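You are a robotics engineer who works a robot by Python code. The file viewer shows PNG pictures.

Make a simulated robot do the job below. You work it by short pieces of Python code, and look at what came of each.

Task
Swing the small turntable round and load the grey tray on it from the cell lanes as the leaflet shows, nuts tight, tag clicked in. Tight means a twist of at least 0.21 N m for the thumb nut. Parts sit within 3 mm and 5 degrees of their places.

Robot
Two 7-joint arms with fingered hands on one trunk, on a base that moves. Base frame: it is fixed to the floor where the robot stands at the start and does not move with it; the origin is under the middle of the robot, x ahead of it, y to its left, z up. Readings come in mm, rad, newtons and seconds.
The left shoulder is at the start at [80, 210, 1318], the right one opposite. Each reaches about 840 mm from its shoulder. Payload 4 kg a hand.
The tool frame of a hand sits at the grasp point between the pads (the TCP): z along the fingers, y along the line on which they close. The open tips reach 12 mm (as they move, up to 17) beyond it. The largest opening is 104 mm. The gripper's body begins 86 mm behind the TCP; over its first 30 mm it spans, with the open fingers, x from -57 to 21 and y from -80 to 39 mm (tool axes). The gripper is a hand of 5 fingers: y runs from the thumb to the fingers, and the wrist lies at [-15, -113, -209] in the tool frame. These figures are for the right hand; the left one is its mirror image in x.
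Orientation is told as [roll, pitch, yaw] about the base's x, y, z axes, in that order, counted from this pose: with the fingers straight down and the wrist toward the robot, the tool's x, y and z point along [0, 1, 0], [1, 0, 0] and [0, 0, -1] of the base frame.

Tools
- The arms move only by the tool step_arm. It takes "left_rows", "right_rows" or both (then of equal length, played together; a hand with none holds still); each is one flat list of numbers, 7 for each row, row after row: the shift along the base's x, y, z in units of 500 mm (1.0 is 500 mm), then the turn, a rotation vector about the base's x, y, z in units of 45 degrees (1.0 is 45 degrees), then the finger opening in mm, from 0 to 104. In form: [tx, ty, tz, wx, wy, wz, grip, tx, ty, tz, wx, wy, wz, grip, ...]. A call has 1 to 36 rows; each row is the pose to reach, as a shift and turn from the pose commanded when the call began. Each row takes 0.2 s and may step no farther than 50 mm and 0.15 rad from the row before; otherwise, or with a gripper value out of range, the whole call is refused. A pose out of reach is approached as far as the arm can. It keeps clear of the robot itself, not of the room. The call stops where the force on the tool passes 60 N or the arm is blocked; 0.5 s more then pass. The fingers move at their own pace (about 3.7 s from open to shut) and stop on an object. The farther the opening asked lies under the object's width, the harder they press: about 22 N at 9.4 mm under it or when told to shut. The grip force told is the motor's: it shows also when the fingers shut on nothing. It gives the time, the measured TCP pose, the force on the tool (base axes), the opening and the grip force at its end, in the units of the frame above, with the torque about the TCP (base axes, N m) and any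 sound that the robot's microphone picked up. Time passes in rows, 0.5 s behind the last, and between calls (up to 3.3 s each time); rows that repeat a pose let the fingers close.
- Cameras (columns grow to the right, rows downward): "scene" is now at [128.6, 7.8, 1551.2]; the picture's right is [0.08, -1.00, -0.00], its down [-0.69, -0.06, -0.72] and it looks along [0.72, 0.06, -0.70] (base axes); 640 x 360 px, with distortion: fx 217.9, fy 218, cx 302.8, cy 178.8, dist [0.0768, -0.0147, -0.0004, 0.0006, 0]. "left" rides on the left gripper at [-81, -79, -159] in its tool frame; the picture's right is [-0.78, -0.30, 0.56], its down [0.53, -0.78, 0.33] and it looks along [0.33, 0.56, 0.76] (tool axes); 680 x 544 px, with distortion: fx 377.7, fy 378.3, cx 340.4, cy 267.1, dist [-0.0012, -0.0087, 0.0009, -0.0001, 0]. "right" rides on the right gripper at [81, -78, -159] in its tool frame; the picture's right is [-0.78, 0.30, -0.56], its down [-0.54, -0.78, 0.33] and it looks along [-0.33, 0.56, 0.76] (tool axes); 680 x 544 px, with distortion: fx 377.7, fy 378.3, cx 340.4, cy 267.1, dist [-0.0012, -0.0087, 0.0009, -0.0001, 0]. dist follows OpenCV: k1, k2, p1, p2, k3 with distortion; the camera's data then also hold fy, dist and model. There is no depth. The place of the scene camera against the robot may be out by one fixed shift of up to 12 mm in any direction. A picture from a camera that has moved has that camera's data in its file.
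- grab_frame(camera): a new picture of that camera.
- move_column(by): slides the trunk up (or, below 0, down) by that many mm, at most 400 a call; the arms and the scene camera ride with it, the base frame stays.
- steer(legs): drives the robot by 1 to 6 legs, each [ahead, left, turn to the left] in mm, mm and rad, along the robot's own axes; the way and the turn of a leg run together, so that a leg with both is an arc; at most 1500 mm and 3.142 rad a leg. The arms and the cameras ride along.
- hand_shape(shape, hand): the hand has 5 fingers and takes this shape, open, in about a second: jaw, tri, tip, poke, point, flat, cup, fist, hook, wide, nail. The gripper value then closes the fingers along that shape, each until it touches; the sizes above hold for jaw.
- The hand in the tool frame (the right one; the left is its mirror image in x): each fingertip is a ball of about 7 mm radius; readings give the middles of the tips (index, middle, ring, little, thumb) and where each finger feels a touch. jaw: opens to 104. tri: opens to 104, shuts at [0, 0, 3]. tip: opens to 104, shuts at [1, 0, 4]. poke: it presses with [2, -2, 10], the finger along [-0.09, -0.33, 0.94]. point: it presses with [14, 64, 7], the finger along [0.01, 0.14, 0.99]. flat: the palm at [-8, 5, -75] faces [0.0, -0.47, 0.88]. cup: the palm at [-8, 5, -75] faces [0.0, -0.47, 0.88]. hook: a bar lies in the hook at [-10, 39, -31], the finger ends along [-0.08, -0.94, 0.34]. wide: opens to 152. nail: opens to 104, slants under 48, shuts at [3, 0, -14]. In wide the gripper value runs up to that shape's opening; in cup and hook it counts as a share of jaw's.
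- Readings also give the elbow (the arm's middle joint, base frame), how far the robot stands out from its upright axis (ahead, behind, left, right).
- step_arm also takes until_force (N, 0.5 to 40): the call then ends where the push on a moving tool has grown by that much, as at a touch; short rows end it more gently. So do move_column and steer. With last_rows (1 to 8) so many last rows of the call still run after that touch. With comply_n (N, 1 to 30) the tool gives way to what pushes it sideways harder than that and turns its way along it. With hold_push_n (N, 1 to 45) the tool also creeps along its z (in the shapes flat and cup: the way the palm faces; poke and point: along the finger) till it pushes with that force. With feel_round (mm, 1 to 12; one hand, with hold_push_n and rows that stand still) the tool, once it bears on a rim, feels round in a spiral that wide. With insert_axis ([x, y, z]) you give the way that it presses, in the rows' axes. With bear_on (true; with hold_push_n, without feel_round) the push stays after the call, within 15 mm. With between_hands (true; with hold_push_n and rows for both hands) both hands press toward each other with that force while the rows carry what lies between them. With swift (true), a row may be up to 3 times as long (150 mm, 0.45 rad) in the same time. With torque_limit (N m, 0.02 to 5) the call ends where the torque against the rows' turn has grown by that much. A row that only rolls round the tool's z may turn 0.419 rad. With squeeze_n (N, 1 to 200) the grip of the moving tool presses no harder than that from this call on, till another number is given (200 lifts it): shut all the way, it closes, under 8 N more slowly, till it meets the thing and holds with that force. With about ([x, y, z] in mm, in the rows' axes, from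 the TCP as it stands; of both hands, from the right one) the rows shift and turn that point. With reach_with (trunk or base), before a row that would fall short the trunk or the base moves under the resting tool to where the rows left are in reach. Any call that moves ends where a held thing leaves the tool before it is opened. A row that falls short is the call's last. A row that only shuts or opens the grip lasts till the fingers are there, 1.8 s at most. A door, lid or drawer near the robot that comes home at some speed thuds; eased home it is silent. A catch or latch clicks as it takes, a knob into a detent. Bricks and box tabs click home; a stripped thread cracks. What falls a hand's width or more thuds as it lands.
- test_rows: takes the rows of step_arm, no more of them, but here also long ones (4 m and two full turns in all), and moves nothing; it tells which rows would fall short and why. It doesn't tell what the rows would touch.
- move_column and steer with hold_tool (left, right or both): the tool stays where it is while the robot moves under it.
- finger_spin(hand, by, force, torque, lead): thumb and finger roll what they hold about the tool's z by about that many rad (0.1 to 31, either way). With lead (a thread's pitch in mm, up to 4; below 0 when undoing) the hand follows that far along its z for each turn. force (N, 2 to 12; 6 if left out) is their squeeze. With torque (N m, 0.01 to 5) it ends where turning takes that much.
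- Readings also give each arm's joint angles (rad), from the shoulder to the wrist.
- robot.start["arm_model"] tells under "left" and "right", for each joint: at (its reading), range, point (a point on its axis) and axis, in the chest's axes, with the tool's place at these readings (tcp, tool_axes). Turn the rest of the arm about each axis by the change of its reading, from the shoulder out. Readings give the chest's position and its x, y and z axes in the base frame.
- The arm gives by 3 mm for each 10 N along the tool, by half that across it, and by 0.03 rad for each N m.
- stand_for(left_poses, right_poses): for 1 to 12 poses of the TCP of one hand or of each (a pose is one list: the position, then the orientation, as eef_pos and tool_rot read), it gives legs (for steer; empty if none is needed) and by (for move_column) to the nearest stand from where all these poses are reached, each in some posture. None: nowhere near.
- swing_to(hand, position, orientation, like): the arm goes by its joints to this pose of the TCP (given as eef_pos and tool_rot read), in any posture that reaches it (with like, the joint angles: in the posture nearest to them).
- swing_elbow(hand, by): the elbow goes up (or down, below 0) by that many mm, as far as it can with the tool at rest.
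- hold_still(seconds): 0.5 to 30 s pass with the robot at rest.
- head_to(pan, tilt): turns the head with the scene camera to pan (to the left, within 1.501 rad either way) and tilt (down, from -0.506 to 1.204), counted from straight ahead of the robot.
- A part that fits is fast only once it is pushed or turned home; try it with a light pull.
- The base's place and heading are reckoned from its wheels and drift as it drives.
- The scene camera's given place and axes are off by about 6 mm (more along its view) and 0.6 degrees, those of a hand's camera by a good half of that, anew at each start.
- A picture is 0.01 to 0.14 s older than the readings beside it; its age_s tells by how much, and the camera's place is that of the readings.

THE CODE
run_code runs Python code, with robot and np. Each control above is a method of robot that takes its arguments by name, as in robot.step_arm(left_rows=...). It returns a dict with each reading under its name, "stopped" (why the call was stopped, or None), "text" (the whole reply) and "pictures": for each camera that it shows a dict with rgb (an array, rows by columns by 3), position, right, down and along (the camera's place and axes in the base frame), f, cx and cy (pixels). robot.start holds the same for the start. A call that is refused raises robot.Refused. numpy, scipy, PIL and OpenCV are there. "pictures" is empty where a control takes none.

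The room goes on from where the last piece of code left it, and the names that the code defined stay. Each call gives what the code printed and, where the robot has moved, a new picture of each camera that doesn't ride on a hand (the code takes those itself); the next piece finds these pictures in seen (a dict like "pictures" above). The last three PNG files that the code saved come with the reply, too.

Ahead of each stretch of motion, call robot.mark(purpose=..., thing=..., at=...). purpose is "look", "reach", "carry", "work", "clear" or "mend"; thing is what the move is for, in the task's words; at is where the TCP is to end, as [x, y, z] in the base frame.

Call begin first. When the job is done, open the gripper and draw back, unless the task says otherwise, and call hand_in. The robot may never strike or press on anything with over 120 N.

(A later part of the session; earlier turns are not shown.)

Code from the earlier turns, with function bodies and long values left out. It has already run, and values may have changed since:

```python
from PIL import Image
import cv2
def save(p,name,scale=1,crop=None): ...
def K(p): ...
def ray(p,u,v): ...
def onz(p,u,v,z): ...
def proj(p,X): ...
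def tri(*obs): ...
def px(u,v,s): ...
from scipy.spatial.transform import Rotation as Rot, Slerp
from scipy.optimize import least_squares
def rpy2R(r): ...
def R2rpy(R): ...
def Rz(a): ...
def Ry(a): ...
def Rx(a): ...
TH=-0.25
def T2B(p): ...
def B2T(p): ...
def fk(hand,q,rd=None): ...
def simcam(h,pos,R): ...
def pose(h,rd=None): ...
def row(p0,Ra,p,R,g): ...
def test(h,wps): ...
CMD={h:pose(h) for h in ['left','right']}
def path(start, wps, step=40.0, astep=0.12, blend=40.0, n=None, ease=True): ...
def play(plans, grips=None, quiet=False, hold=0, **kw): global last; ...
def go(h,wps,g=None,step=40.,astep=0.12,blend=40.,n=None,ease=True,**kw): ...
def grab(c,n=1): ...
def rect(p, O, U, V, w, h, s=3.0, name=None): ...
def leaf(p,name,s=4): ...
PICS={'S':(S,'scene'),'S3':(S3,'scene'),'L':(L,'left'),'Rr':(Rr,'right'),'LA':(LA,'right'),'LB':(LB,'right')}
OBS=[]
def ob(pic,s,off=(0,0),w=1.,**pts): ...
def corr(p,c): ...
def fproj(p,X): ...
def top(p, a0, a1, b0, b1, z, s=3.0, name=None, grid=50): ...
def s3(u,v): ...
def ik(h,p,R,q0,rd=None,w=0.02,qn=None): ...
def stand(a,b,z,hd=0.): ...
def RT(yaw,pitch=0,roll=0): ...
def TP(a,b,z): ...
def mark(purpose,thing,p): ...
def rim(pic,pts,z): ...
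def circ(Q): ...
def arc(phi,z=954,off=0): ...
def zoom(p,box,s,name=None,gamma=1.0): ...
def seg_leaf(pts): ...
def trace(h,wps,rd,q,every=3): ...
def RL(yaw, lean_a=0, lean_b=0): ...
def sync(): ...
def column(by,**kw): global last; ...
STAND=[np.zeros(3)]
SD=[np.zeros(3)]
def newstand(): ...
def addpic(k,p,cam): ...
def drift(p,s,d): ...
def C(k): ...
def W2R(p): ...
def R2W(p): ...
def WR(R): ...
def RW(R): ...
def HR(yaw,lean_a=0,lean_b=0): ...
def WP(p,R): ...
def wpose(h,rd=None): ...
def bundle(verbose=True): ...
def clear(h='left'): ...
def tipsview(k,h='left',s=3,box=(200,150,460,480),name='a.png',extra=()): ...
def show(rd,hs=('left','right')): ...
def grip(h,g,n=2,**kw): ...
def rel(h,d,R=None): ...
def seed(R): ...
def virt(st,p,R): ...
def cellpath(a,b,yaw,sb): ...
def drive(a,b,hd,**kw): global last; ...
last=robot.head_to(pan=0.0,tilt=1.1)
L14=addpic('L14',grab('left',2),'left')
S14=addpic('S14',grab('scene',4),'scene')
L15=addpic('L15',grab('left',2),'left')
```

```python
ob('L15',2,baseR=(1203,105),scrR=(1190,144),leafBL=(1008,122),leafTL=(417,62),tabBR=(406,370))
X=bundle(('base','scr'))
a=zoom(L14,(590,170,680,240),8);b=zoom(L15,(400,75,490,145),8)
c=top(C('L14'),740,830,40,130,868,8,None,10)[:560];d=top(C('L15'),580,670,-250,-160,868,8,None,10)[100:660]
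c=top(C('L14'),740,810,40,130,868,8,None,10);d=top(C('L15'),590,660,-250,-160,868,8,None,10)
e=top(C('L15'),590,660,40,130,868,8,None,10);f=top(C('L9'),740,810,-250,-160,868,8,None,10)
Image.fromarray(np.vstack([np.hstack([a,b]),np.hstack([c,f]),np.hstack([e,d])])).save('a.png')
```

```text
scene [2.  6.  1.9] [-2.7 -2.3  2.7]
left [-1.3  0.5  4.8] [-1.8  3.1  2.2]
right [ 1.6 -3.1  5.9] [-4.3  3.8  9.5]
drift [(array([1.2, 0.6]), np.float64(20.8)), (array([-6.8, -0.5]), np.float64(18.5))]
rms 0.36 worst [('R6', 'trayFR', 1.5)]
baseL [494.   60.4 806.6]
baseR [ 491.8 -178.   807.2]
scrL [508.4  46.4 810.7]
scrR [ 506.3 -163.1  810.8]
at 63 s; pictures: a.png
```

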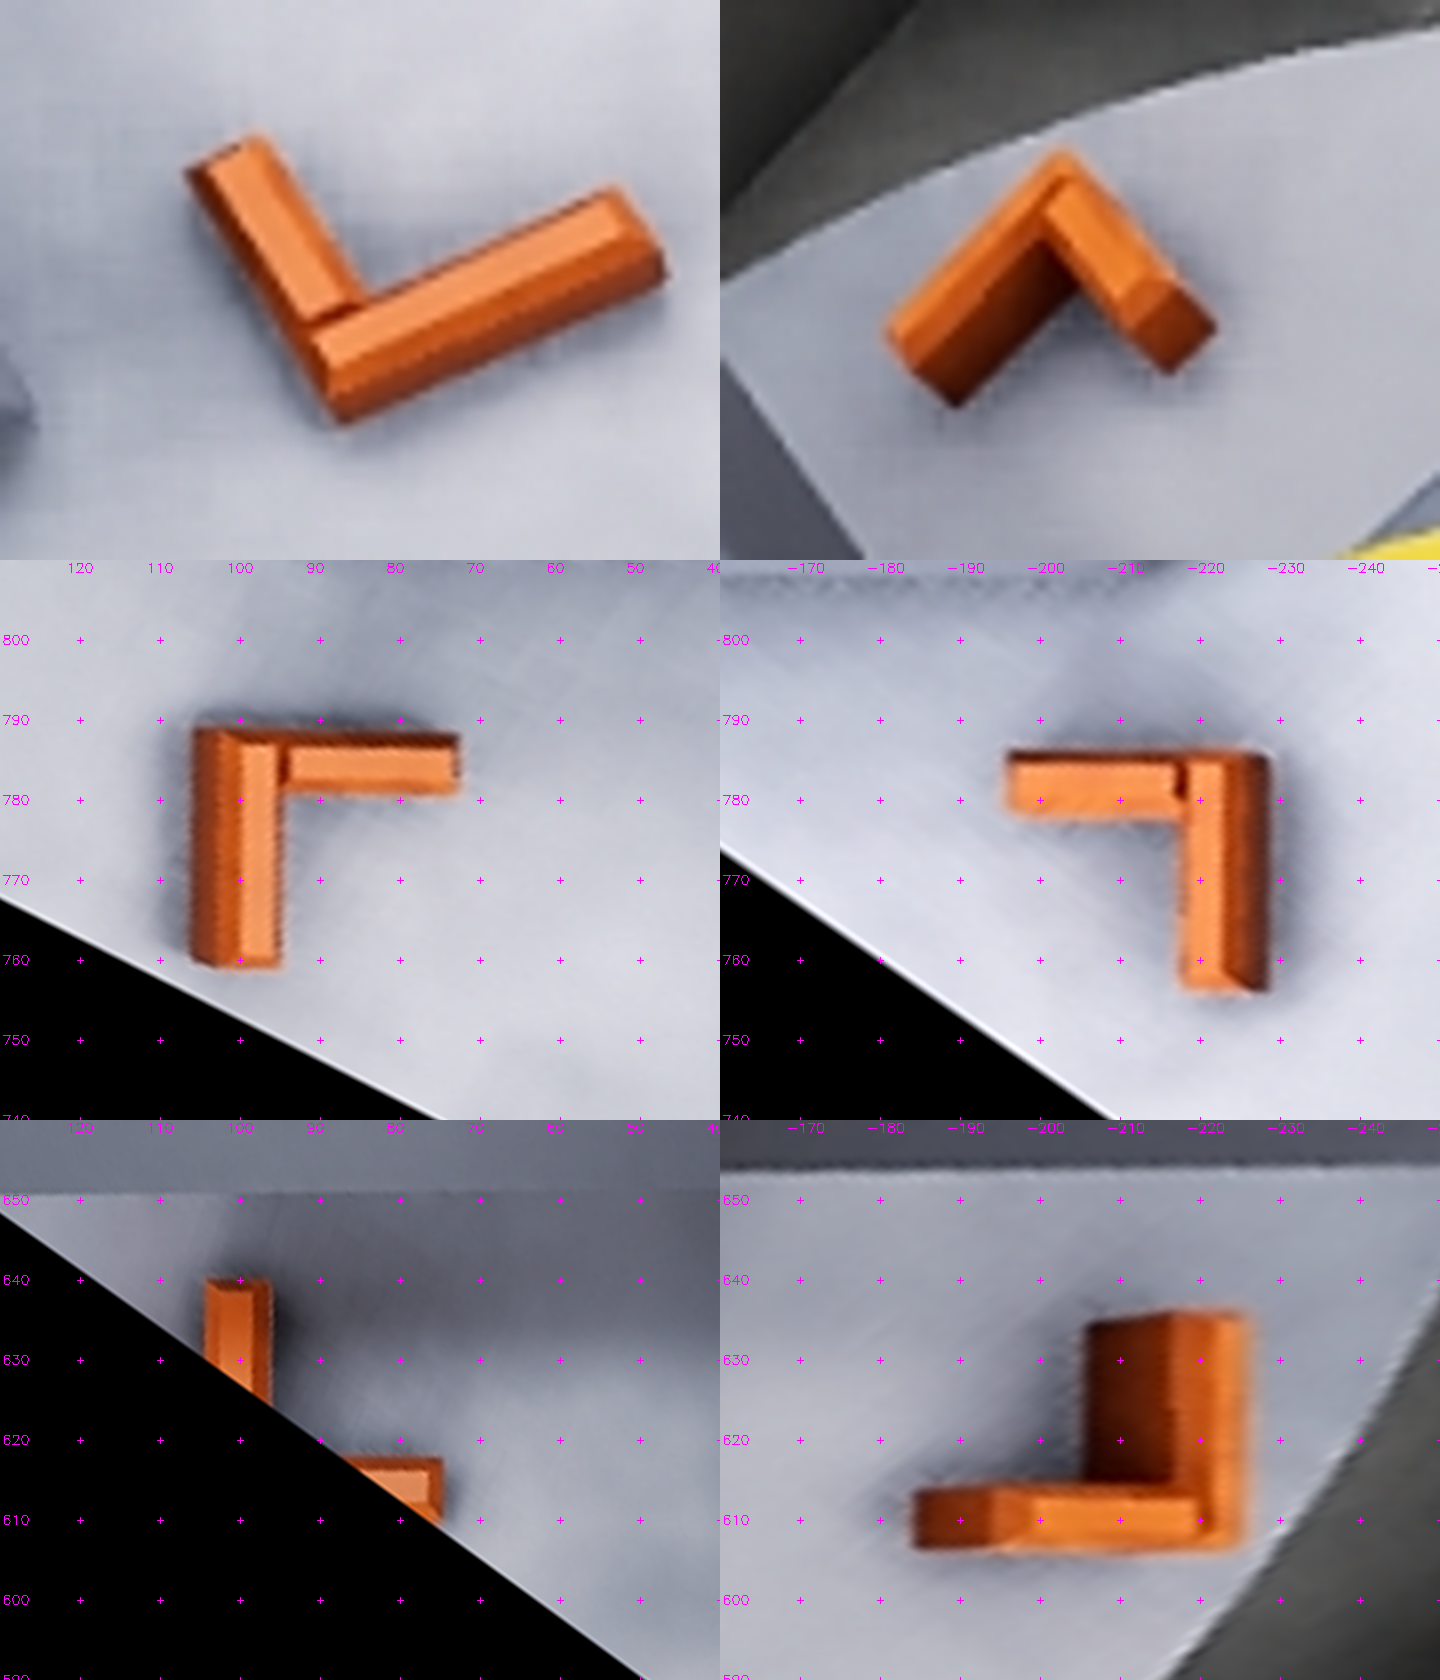

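```python
PIT=43.8
TM={}
for i in range(1,6):
    v=(3-i)*PIT
    TM['r%da'%i]=(-74,v-6,40);TM['r%db'%i]=(-74,v+6,40);TM['r%dc'%i]=(74,v-6,40);TM['r%dd'%i]=(74,v+6,40)
ks=[k for k in TM if k in X]
s=least_squares(lambda x:np.ravel([Rz(x[3])@np.array(TM[k])+x[:3]-B2T(X[k]) for k in ks]),[957,-525,801,0]);print(s.x,np.degrees(s.x[3]),s.fun.std())
for k in ('seat','studL','studR','trayFR','trayFL','trayBL','trayBR','trayFLb'): print(k,(Rz(-s.x[3])@(B2T(X[k])-s.x[:3])).round(1))
TM['seat']=(-101,0,29.5);TM['studR']=(0,-145.5,123)
def CW(k):
    c=C(k)
    for n in ('position','right','down','along'): c[n]=B2T(c[n])
    return c
def pnp(k,model,obs,sc,x0):
    c=CW(k);M=np.array([model[n] for n in obs],float);uv=np.array([px(*obs[n],sc) for n in obs])
    s=least_squares(lambda x:(fproj(c,Rot.from_rotvec(x[3:]).apply(M)+x[:3])-uv).ravel(),x0,loss='soft_l1')
    print('pnp',s.x[:3].round(1),np.degrees(s.x[3:]).round(2),'res',s.fun.std().round(2));return s.x[:3],Rot.from_rotvec(s.x[3:]).as_matrix()
tp,tR=pnp('L15',TM,dict(r3a=(829,389),r3b=(853,427),r2a=(928,550),r2b=(961,603),r1a=(1071,782),r1b=(1121,860),r1c=(517,1056),r4a=(756,273),r4b=(773,301),r5a=(698,183),r5b=(712,205),seat=(967,338),studR=(275,141)),2,[704,-10,995,0,0,0])
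hp,hR=wpose('left')
def inhand(op,oR,h='left'):
    hp,hR=wpose(h);return hR.T@(op-hp),hR.T@oR
def handfor(ih,op,oR):
    R=oR@ih[1].T;return np.array(op,float)-R@ih[0],R
IH=inhand(tp,tR);print(IH[0])
NEST=np.array([697.8,-60.7,856]);NR=Rz(np.radians(-0.55))
g=handfor(IH,NEST+[0,0,26],NR);print(g[0],np.degrees(R2rpy(g[1])))
```

```text
[ 956.492 -525.091  802.052   -0.042] -2.425556773489758 0.6543185382502895
seat [-100.4    0.    29.1]
studL [  0.5 145.3 122.1]
studR [   0.1 -145.9  122.5]
trayFR [ -79.3 -154.3   38.4]
trayFL [-77.7 155.2  37.4]
trayBL [ 80.1 154.3  37.3]
trayBR [  79.4 -154.9   38.2]
trayFLb [-79.4 154.3   0.4]
pnp [707.4 -10.9 992. ] [-0.1  -1.58  0.67] res 0.44
[ 0.456 21.791 30.045]
[692.398 -38.696 911.401] [ 10.333  -0.196 -91.137]
at 63 s; pictures: none, as the robot has not moved
```

```python
sync()
go('left',[WP(*handfor(IH,NEST+[0,0,70],NR)),WP(*handfor(IH,NEST+[0,0,24],NR))],step=20,blend=20)
L16=addpic('L16',grab('left',2),'left');save(L16,'l.png',2)
S16=addpic('S16',grab('scene',4),'scene');zoom(S16,(270,150,410,270),7,'s.png');
print(handfor(IH,NEST+[0,0,24],NR)[0])
```

```text
t 65.7 stopped: None
left W [690.6 -39.5 910.4] rpy [ 10.7   0.1 -91.2] F [-0.4  0.3 -7.5] M [0.16 0.03 0.  ] w 49.7 gf 22.4 q [ 0.35  0.55 -1.61  1.35  0.75 -0.72 -0.62]
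  > left_touch: [[-6.6, 29.2, 3.9], [10.6, 28.7, 3.8], [26.8, 28.8, 0.5], -, [-0.5, -30.2, 3.1]]
[692.398 -38.696 909.401]
at 66 s; pictures: scene, l.png, s.png
```

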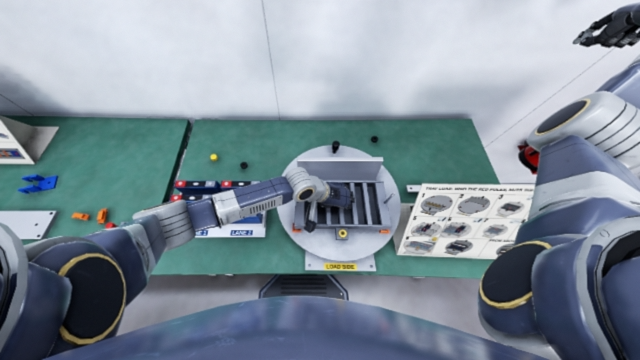

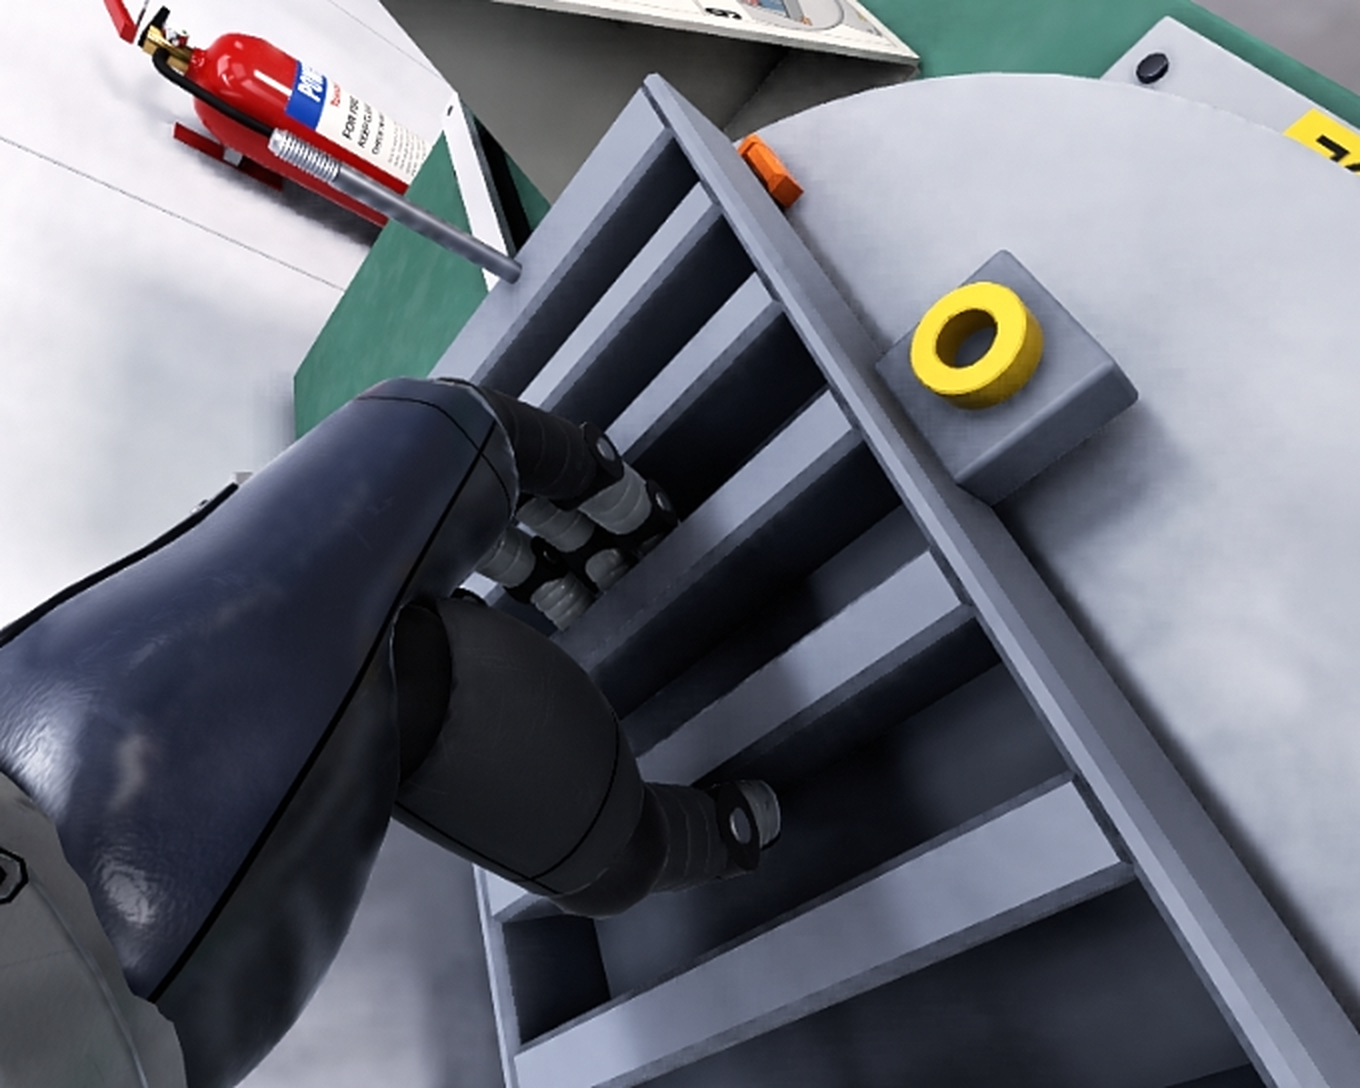

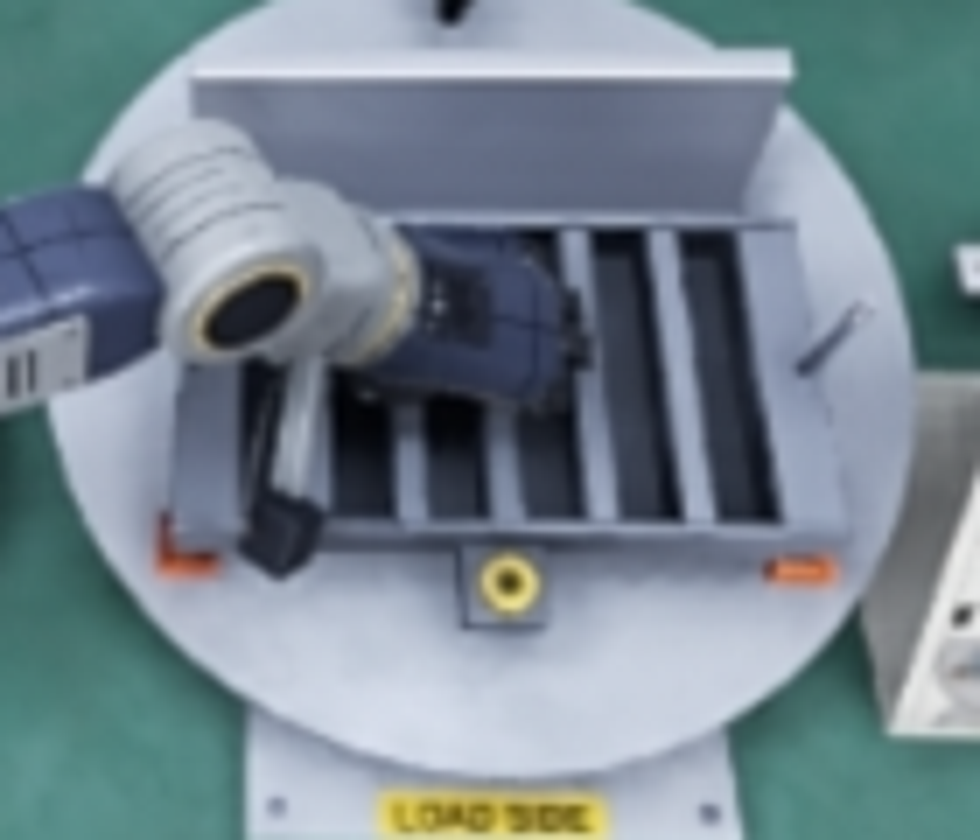

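```python
ob('L15',8,(400,75),frA=(450,377),frB=(497,327))
ob('L16',2,frA=(785,209.5),frB=(803.5,191),baseR=(1167,14),scrR=(1152,67),leafBL=(919,60),tabBR=(293,379))
X=bundle(('fr',))
sync()
go('left',[WP(*handfor(IH,NEST+[0,0,17],NR)),WP(*handfor(IH,NEST+[0,0,-4],NR))],step=2.5,blend=1,ease=False,until_force=7)
print(handfor(IH,NEST,NR)[0])
L17=addpic('L17',grab('left',2),'left');save(L17,'l.png',1.5)
S17=addpic('S17',grab('scene',4),'scene');zoom(S17,(270,150,410,270),7,'s.png');
```

```text
scene [2.1 5.9 2.1] [-3.  -2.2  2.6]
left [-1.2  0.4  5. ] [-2.   3.8  2. ]
right [ 1.6 -3.2  6.1] [-4.6  3.9  9.4]
drift [(array([1.3, 0.6]), np.float64(20.7)), (array([-6.8, -0.6]), np.float64(18.6))]
rms 0.36 worst [('L15', 'tabBR', 1.3), ('R6', 'trayFR', 1.5)]
frA [ 614.6 -191.5  859.9]
frB [ 606.9 -198.   853.8]
t 69.0 stopped: stopped in row 12 (left hand): the force on the tool changed by as much as was asked; the commanded pose now lies on the row's line, as far along as the tool got
left W [692.7 -39.5 883.7] rpy [ 10.   -0.1 -91.3] F [ 0.6 -0.3 -5.9] M [ 0.16  0.   -0.04] w 49.6 gf 22.1 q [ 0.31  0.55 -1.61  1.25  0.82 -0.64 -0.68]
  > left_touch: [[-5.8, 28.9, 4.6], [12.0, 28.9, 4.2], [27.7, 28.3, -0.2], -, [-0.2, -31.7, 3.1]]
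  > stopped in row 12 (left hand): the force on the tool changed by as much as was asked; the commanded pose now lies on the row's line, as far along as the tool got
[692.398 -38.696 885.401]
at 69 s; pictures: scene, l.png, s.png
```

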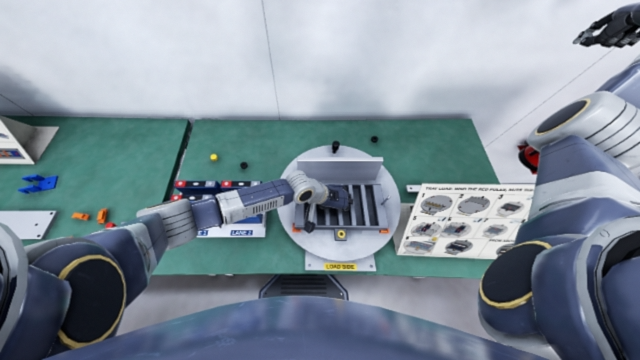

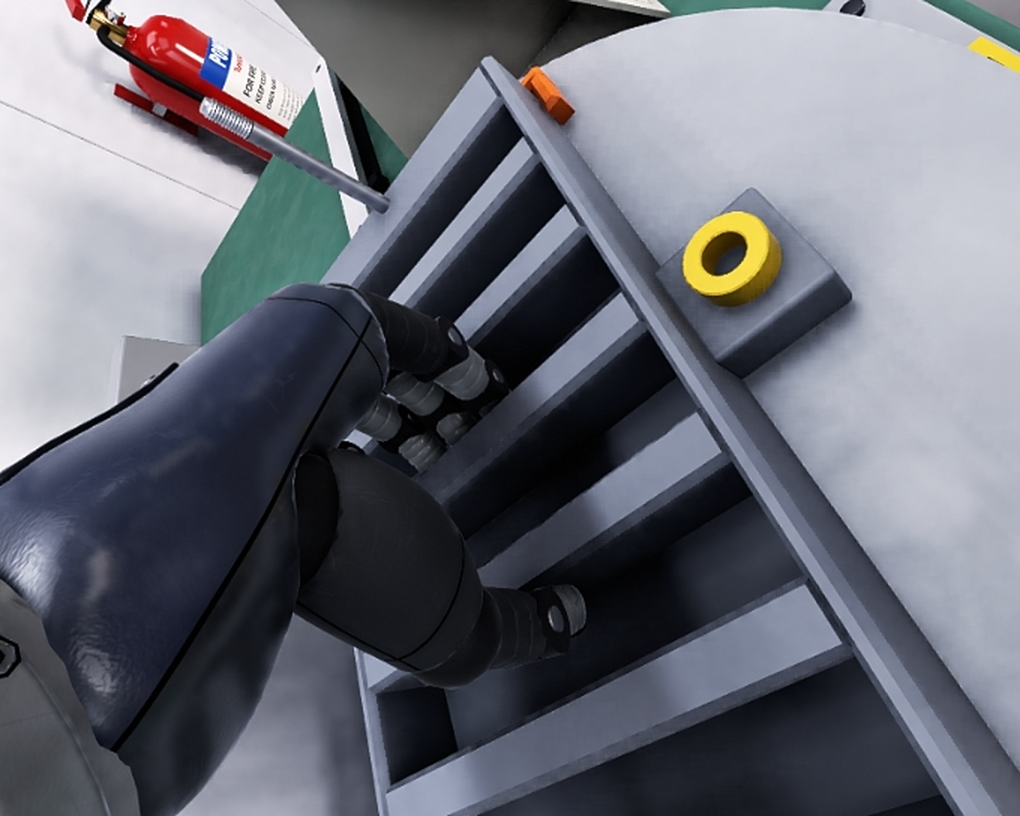

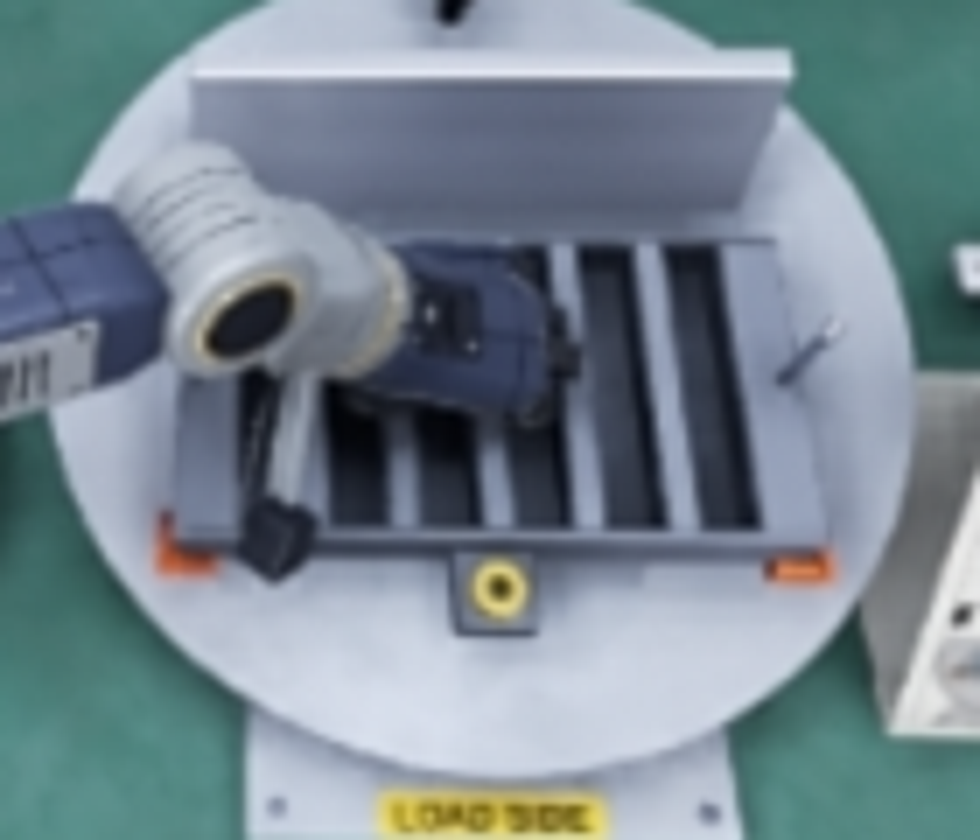

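```python
mark('clear','grey tray',W2R((692,-38,1010)))
p=rel('left',(0,0,-1.3))
play({'left':[p,p,rel('left',(0,1,-0.5)),rel('left',(0,1,-0.5))]},{'left':[30,66,66,66]})
sync()
wps=[WP((692,-37,930),HR(-91,10)),WP((688,-25,1025),HR(-93,10)),WP((660,150,1030),HR(-135,10))]
print(test('left',wps+[WP((665,313,950),HR(-180)),WP((665,313,895),HR(-180))]))
```

```text
t 70.7 stopped: None
left W [691.6 -37.4 882.2] rpy [ 10.1  -0.3 -91.1] F [0.4 1.9 0.6] M [0.03 0.02 0.05] w 67.0 gf 0.0 q [ 0.32  0.55 -1.61  1.25  0.82 -0.63 -0.68]
  > left_touch: [-, [10.8, 59.9, -8.4], -, -, -]
every row is in reach
left fingertips at the last pose, as now bent (base frame): [[696.0, 147.0, 891.0], [691.0, 131.0, 891.0], [686.0, 115.0, 895.0], [685.0, 102.0, 906.0], [774.0, 120.0, 892.0]]
at 71 s; pictures: scene
```

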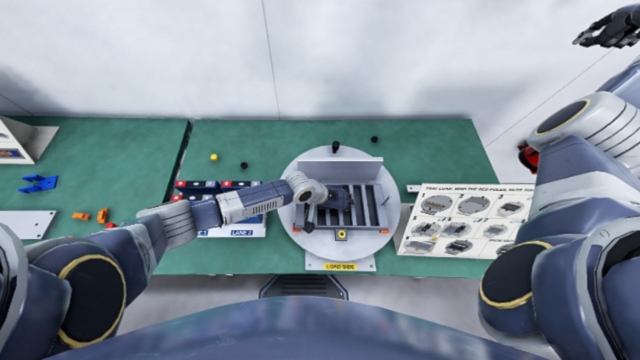

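```python
pl=path(CMD['left'],[WP((692,-37,945),HR(-91,10)),WP((690,-20,1025),HR(-93,10)),WP((680,70,1030),HR(-105,10))],step=30,blend=25)
play({'left':pl},{'left':[66 if R2W(p)[2]<940 else 38 for p,R in pl]})
L18=addpic('L18',grab('left',2),'left');save(L18,'l.png',2)
S18=addpic('S18',grab('scene',4),'scene');zoom(S18,(270,150,410,270),7,'s.png');
print(last['left_fingertips'])
```

```text
t 73.9 stopped: None
left W [ 683.5   69.7 1030.7] rpy [   9.6    2.5 -104.6] F [ 0.3 -0.   0.2] M [-0.02  0.    0.01] w 37.4 gf 0.1 q [ 0.78  0.78 -1.69  1.8   1.11 -1.12 -0.9 ]
[[-5.5, 26.1, 4.0], [10.4, 26.3, 3.5], [27.6, 26.6, 0.0], [41.9, 28.1, -11.7], [-0.2, -26.9, 3.4]]
at 74 s; pictures: scene, l.png, s.png
```

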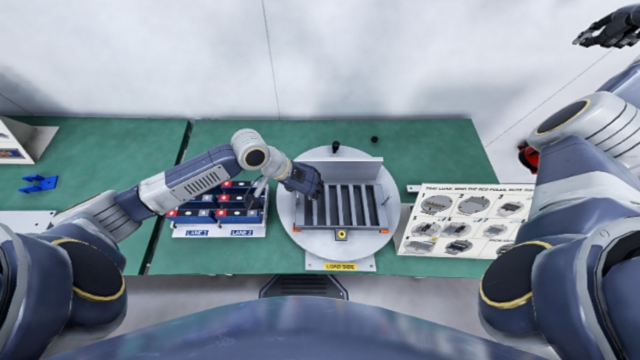

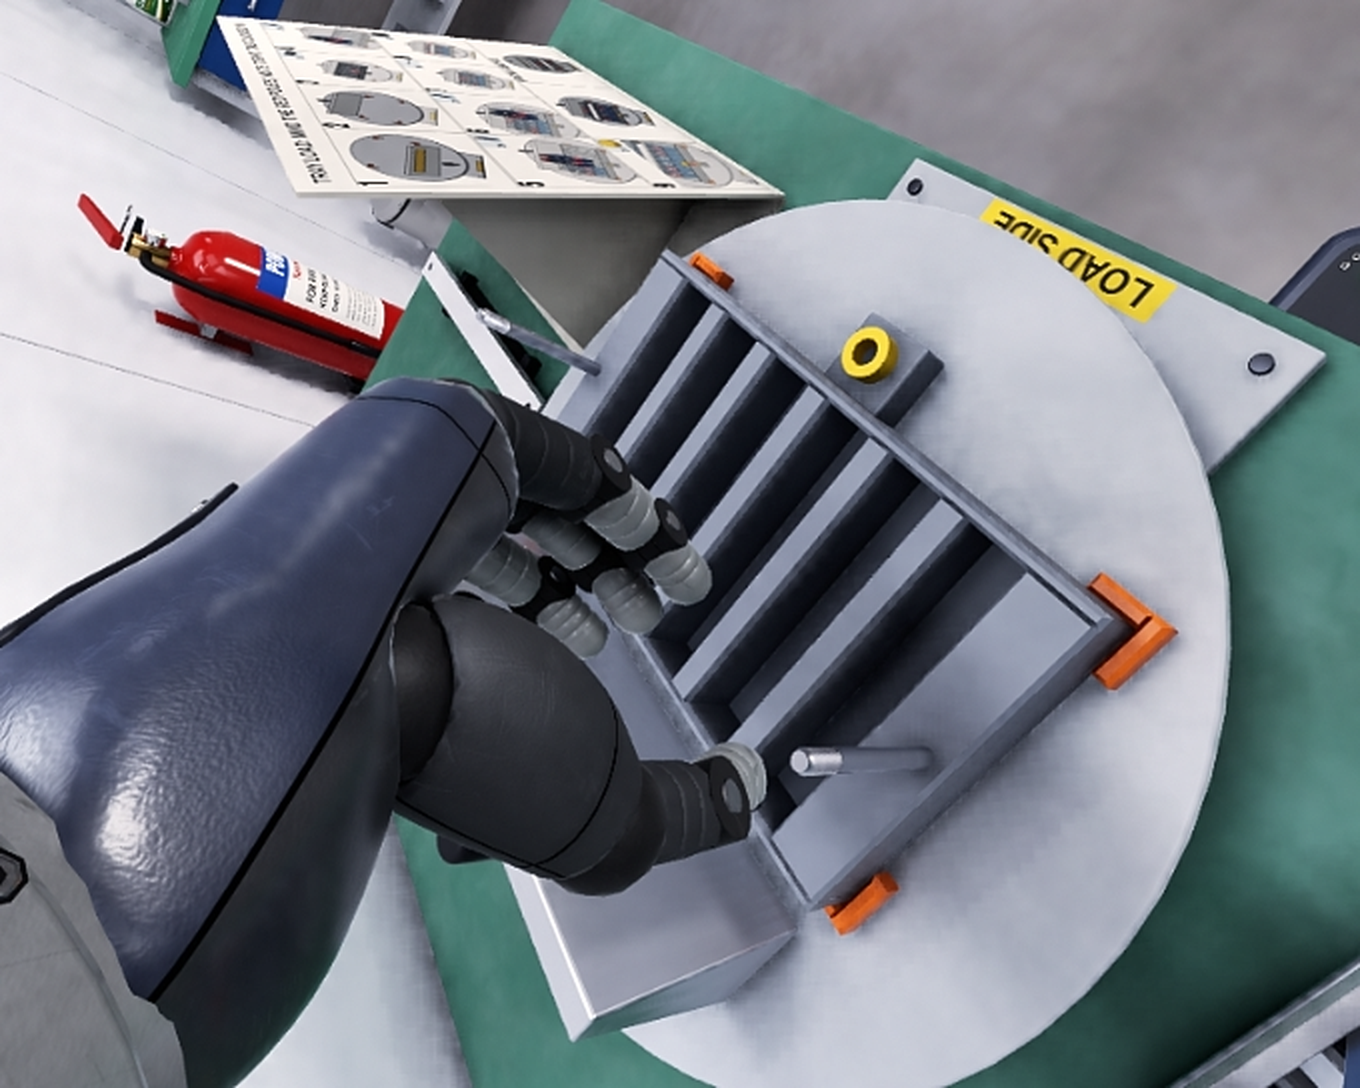

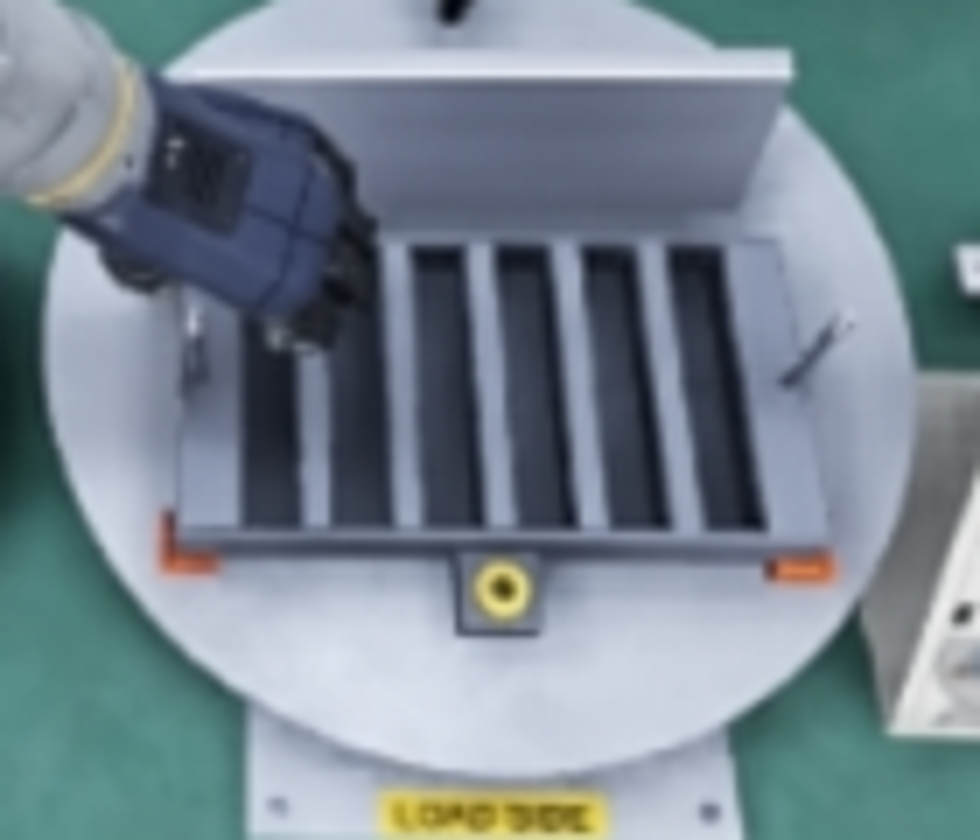

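```python
from scipy.ndimage import map_coordinates, gaussian_filter
ob('L18',2,baseR=(916,157),baseL=(1326,353),scrR=(914,186),scrL=(1261,363),leafBL=(786,194),leafTL=(297,192),leafTR=(216,16),leafBR=(551,46),barHR=(430,266))
X=bundle(('barH',))
HANDPOLY=np.array([(0,305),(112,235),(185,183),(225,183),(305,210),(345,250),(362,290),(350,310),(320,325),(325,372),(365,365),(392,385),(385,420),(310,455),(210,420),(160,485),(100,544),(0,544)],np.int32)
def edgefit(k,segs,x0,build,rng=(5,3,2),poly=HANDPOLY,name=None,box=None,sc=2,prior=None,quiet=False):
    # segs: model segments (A,B,polarity); build(x,pts)->world pts ; polarity +1: brighter on the left of A->B in the picture, 0: any
    c=CW(k);I=gaussian_filter(np.sqrt(PICS[k][0]['rgb'].astype(float)+4),(0.6,0.6,0));x=np.array(x0,float)
    Pm=[];Pd=[];pol=[]
    for A,B,s in segs:
        A=np.array(A,float);B=np.array(B,float);n=max(2,int(np.linalg.norm(B-A)/2.5))
        for t in (np.arange(n)+.5)/n: Pm.append(A+(B-A)*t);Pd.append(A+(B-A)*t+(B-A)/np.linalg.norm(B-A)*.3);pol.append(s)
    Pm=np.array(Pm);Pd=np.array(Pd);pol=np.array(pol)
    mask=np.ones(I.shape[:2],np.uint8)
    if poly is not None:
        for pp in (poly if isinstance(poly,list) else [poly]): cv2.fillPoly(mask,[np.array(pp,np.int32)],0)
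    for r in rng:
        uv=fproj(c,build(x,Pm));d=fproj(c,build(x,Pd))-uv;d/=np.linalg.norm(d,axis=1)[:,None];nn=np.c_[d[:,1],-d[:,0]]
        ok=(uv[:,0]>6)&(uv[:,0]<I.shape[1]-7)&(uv[:,1]>6)&(uv[:,1]<I.shape[0]-7)
        ok[ok]&=mask[uv[ok,1].astype(int),uv[ok,0].astype(int)]>0
        ts=np.arange(-r,r+.01,.1);Q=uv[:,None]+ts[None,:,None]*nn[:,None]
        G=np.stack([map_coordinates(I[...,ch],[Q[...,1]+.5*nn[:,None,1],Q[...,0]+.5*nn[:,None,0]],order=2,mode='nearest')-map_coordinates(I[...,ch],[Q[...,1]-.5*nn[:,None,1],Q[...,0]-.5*nn[:,None,0]],order=2,mode='nearest') for ch in range(3)],-1)
        g=np.where(pol[:,None]==0,np.linalg.norm(G,axis=2)/1.7,G.mean(2)*pol[:,None])
        j=g.argmax(1);ok&=(g.max(1)>.25)&(j>0)&(j<len(ts)-1);E=uv+ts[j][:,None]*nn
        def f(x):
            rr=((fproj(c,build(x,Pm[ok]))-E[ok])*nn[ok]).sum(1)
            return rr if prior is None else np.r_[rr,np.tile(prior(x),40)]
        s=least_squares(f,x,loss='cauchy',f_scale=0.7,x_scale='jac');x=s.x
    if not quiet: print('edgefit',k,'n',ok.sum(),'med res',np.median(abs(s.fun[:ok.sum()])).round(2))
    if name:
        box=box or (0,0,I.shape[1],I.shape[0]);im=zoom(PICS[k][0],box,sc,None,.8).copy()
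        for u,o in zip(fproj(c,build(x,Pm)),ok):
            if abs(u).max()<5000: cv2.circle(im,(int((u[0]-box[0]+.5)*sc),int((u[1]-box[1]+.5)*sc)),1,(0,255,0) if o else (255,0,0),-1)
        Image.fromarray(im).save(name)
    return x
def b6(x,Pm): return Rot.from_rotvec(x[3:6]).apply(Pm)+x[:3]
def b4(x,Pm): return Pm@Rz(x[3]).T+x[:3]
def trsegs(ribs=range(0,7)):
    sg=[]
    for i in ribs:
        v=(3-i)*PIT
        if i<6: sg.append(((-72,v-6,40),(72,v-6,40),1))
        if i>0: sg.append(((72,v+6,40),(-72,v+6,40),1))
        if 0<i<6: sg+=[((-74,v+5,40),(-74,v-5,40),1),((74,v-5,40),(74,v+5,40),1)]
        if i==0: sg+=[((-74,v+16,40),(-74,v-5,40),1),((74,v-5,40),(74,v+16,40),1)]
    return sg
x=edgefit('L18',trsegs(),[697.8,-61.5,855,0,0,-0.01],b6,rng=(3,2,1.5),name='a.png',box=(230,100,620,480),sc=3);print(x[:3],np.degrees(x[3:]))
x=edgefit('L18',trsegs(),[697.8,-61.5,855,-0.01],b4,rng=(3,2,1.5));print(x[:3],np.degrees(x[3:]))
mark('reach','cell (lane 2, front)',W2R((665,313,896)))
sync()
go('left',[WP((660,220,1020),HR(-150,8)),WP((665,313,975),HR(-180,2)),WP((665,313,935),HR(-180))],blend=30)
L19=addpic('L19',grab('left',2),'left');save(L19,'l.png',2)
```

```text
scene [1.9 6.9 1.7] [-2.2 -2.6  2. ]
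left [-0.8  0.6  4.2] [-3.1  2.1  1.5]
right [ 1.1 -2.7  5.7] [-3.6  4.2  9.4]
drift [(array([1.5, 0.9]), np.float64(20.0)), (array([-6.7, -0.5]), np.float64(18.0))]
rms 0.36 worst [('R6', 'trayFR', 1.4), ('Rr', 'wallTLo', 1.4)]
barHL [ 789.6 -354.3  824.2]
barHR [ 785.7 -645.3  826.3]
edgefit L18 n 544 med res 0.1
[696.608 -59.919 857.673] [-0.028 -0.074 -0.543]
edgefit L18 n 544 med res 0.1
[696.514 -59.859 857.716] [-0.571]
t 77.1 stopped: None
left W [663.3 313.3 933.6] rpy [  0.2   0.2 179.9] F [-0.3 -0.7 -0.2] M [-0.03 -0.01  0.  ] w 37.4 gf 0.1 q [ 0.84  1.03 -1.96  1.3   1.49 -1.62 -2.54]
at 77 s; pictures: scene, a.png, l.png
```

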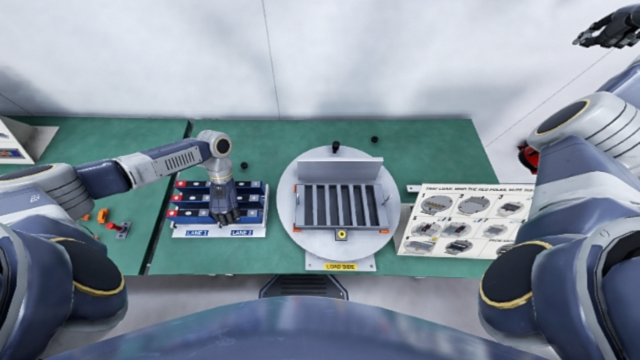

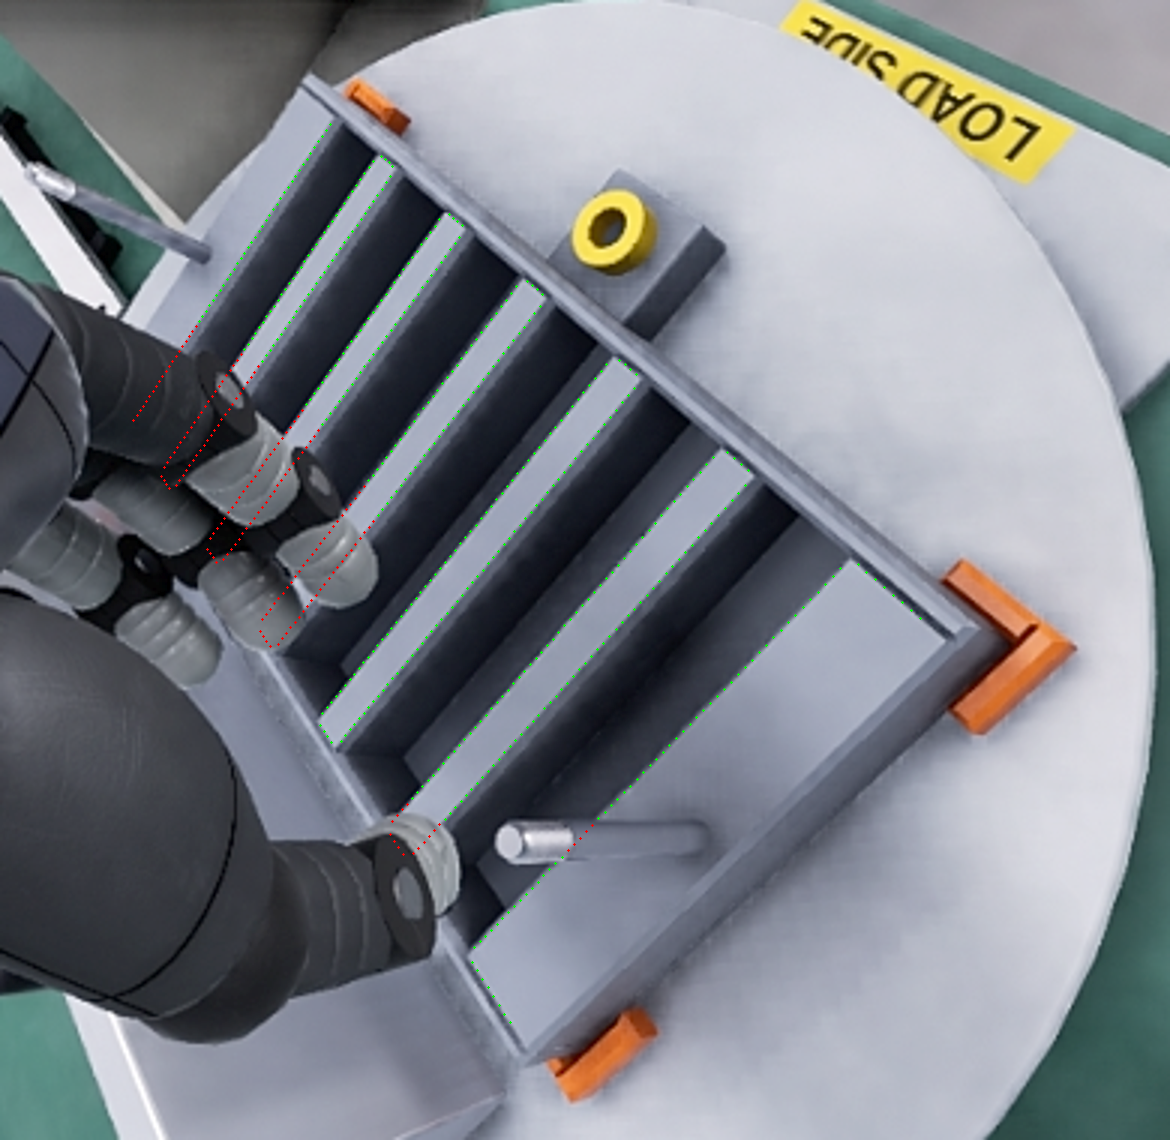

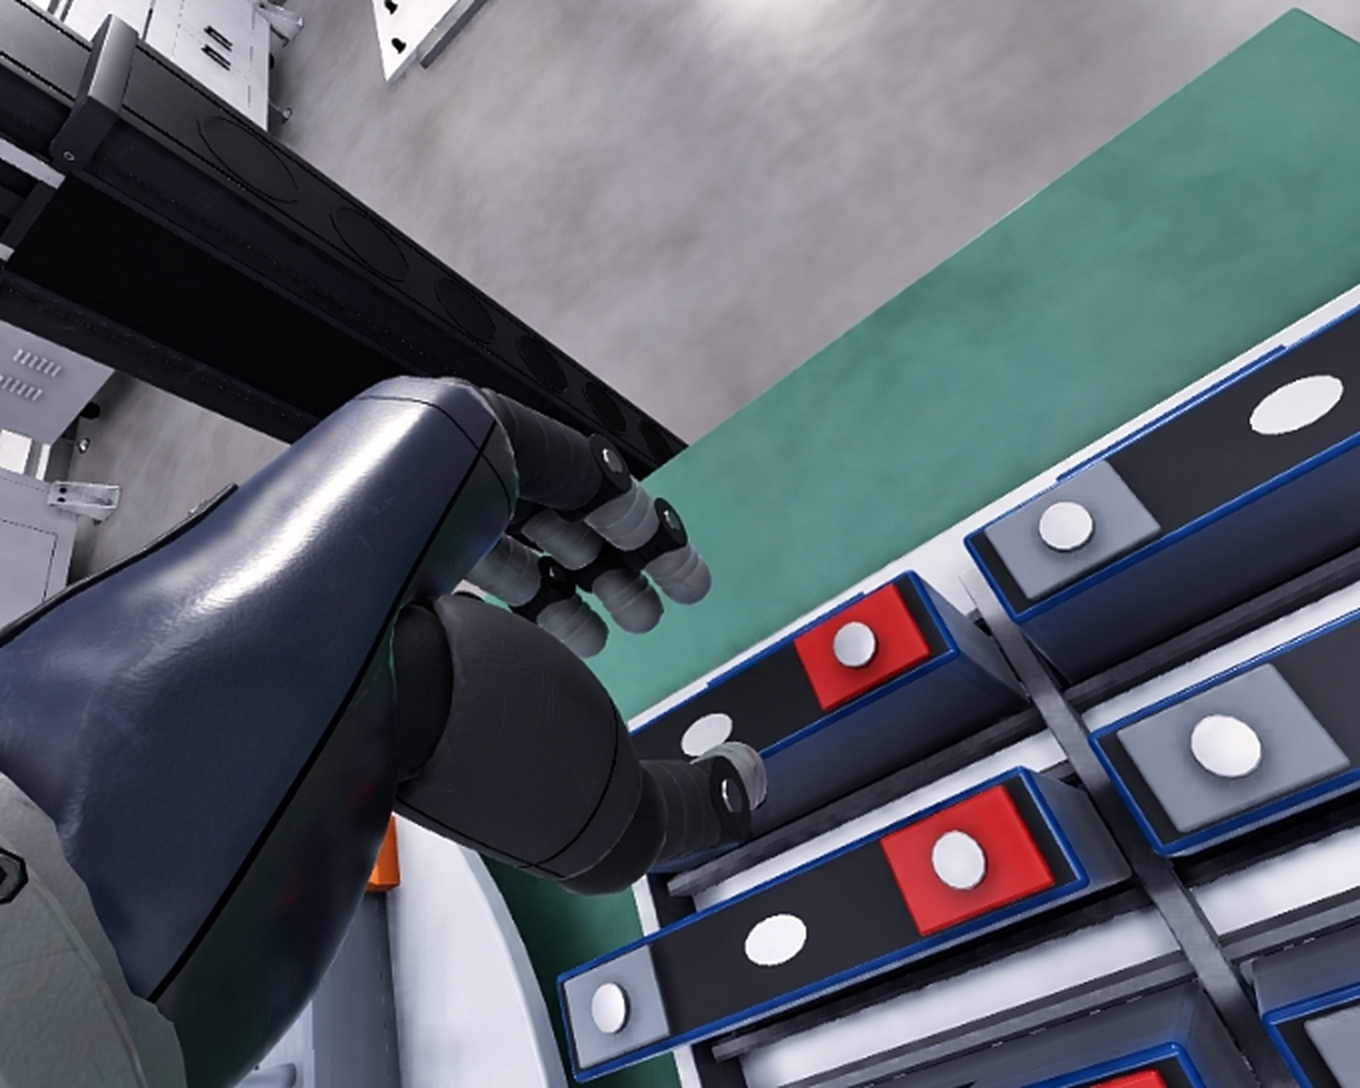

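```python
def pseudo(k,pre,x,pts,w=2.5,build=b6):
    c=CW(k);mask=np.ones((544,680),np.uint8);cv2.fillPoly(mask,[HANDPOLY],0)
    for n,m in pts.items():
        u=fproj(c,build(x,np.array([m],float)))[0]
        if 0<u[0]<679 and 0<u[1]<543 and mask[int(u[1]),int(u[0])]:
            OBS[:]=[o for o in OBS if not(o[0]==k and o[1]==pre+n)];OBS.append((k,pre+n,u[0],u[1],w))
RP={k:TM[k] for k in ('r1a','r1c','r3a','r3c','r5a','r5c')}
OBS[:]=[o for o in OBS if o[1] not in TM or not o[1].startswith('r')]
for k in ('L9','L10','L11'):
    x=edgefit(k,trsegs(),[956.5,-525,802,0,0,-0.042],b6,rng=(3,2,1.5));print(x[:3],np.degrees(x[3:]));pseudo(k,'',x,RP)
ob('L19',2,v2a=(706,735),v2b=(775,940),p2b=(607,1007),q2a=(853,643),q2b=(957,859),p1a=(1065,524),p1b=(1226,745),v1a=(1297,405))
ob('L',2,q2a=(786,333),q2b=(773,271),q2c=(762,214),p1a=(712,370),p1b=(703,309),p1c=(695,255),v1a=(652,405),v1b=(646,344),v1c=(641,291))
ob('S14',3,v1a=(565,640),v1b=(577,594),v1c=(588,552),q2a=(663,639),q2b=(672,594),q2c=(680,551))
ob('Rr',2,q2b=(79,11))
X=bundle(('v1','v2','p1','p2','q2'))
top(C('L19'),640,750,205,470,901,6,'a.png',10);
```

```text
edgefit L9 n 740 med res 0.2
[ 957.394 -525.102  801.855] [-0.126 -0.298 -2.508]
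edgefit L10 n 738 med res 0.2
[ 956.142 -525.216  802.249] [-0.036 -0.143 -2.551]
edgefit L11 n 481 med res 0.12
[ 956.451 -525.141  801.814] [-0.037 -0.084 -2.596]
scene [1.8 6.4 1.7] [-2.1 -2.2  2.8]
left [-1.3  0.7  4.6] [-2.1  2.3  2.7]
right [ 1.4 -3.   5.6] [-4.1  4.3 10. ]
drift [(array([0.8, 0.5]), np.float64(20.7)), (array([-7.2, -0.5]), np.float64(19.2))]
rms 0.35 worst [('L10', 'trayBL', 1.5)]
p1a [666.8 403.3 905.5]
p1b [721.9 402.9 905.1]
p2a [665.8 242.3 904.1]
p2b [720.  241.1 905.6]
p2c [775.3 240.4 905.1]
q2a [666.2 345.5 905.8]
q2b [721.1 345.  905.6]
q2c [776.1 344.8 905.3]
v1a [667.6 455.4 900.3]
v1b [723.5 455.4 900.7]
v1c [778.2 455.7 899.5]
v2a [666.2 293.9 901.2]
v2b [721.  293.5 901.3]
v2c [776.2 293.5 900.7]
at 77 s; pictures: a.png
```

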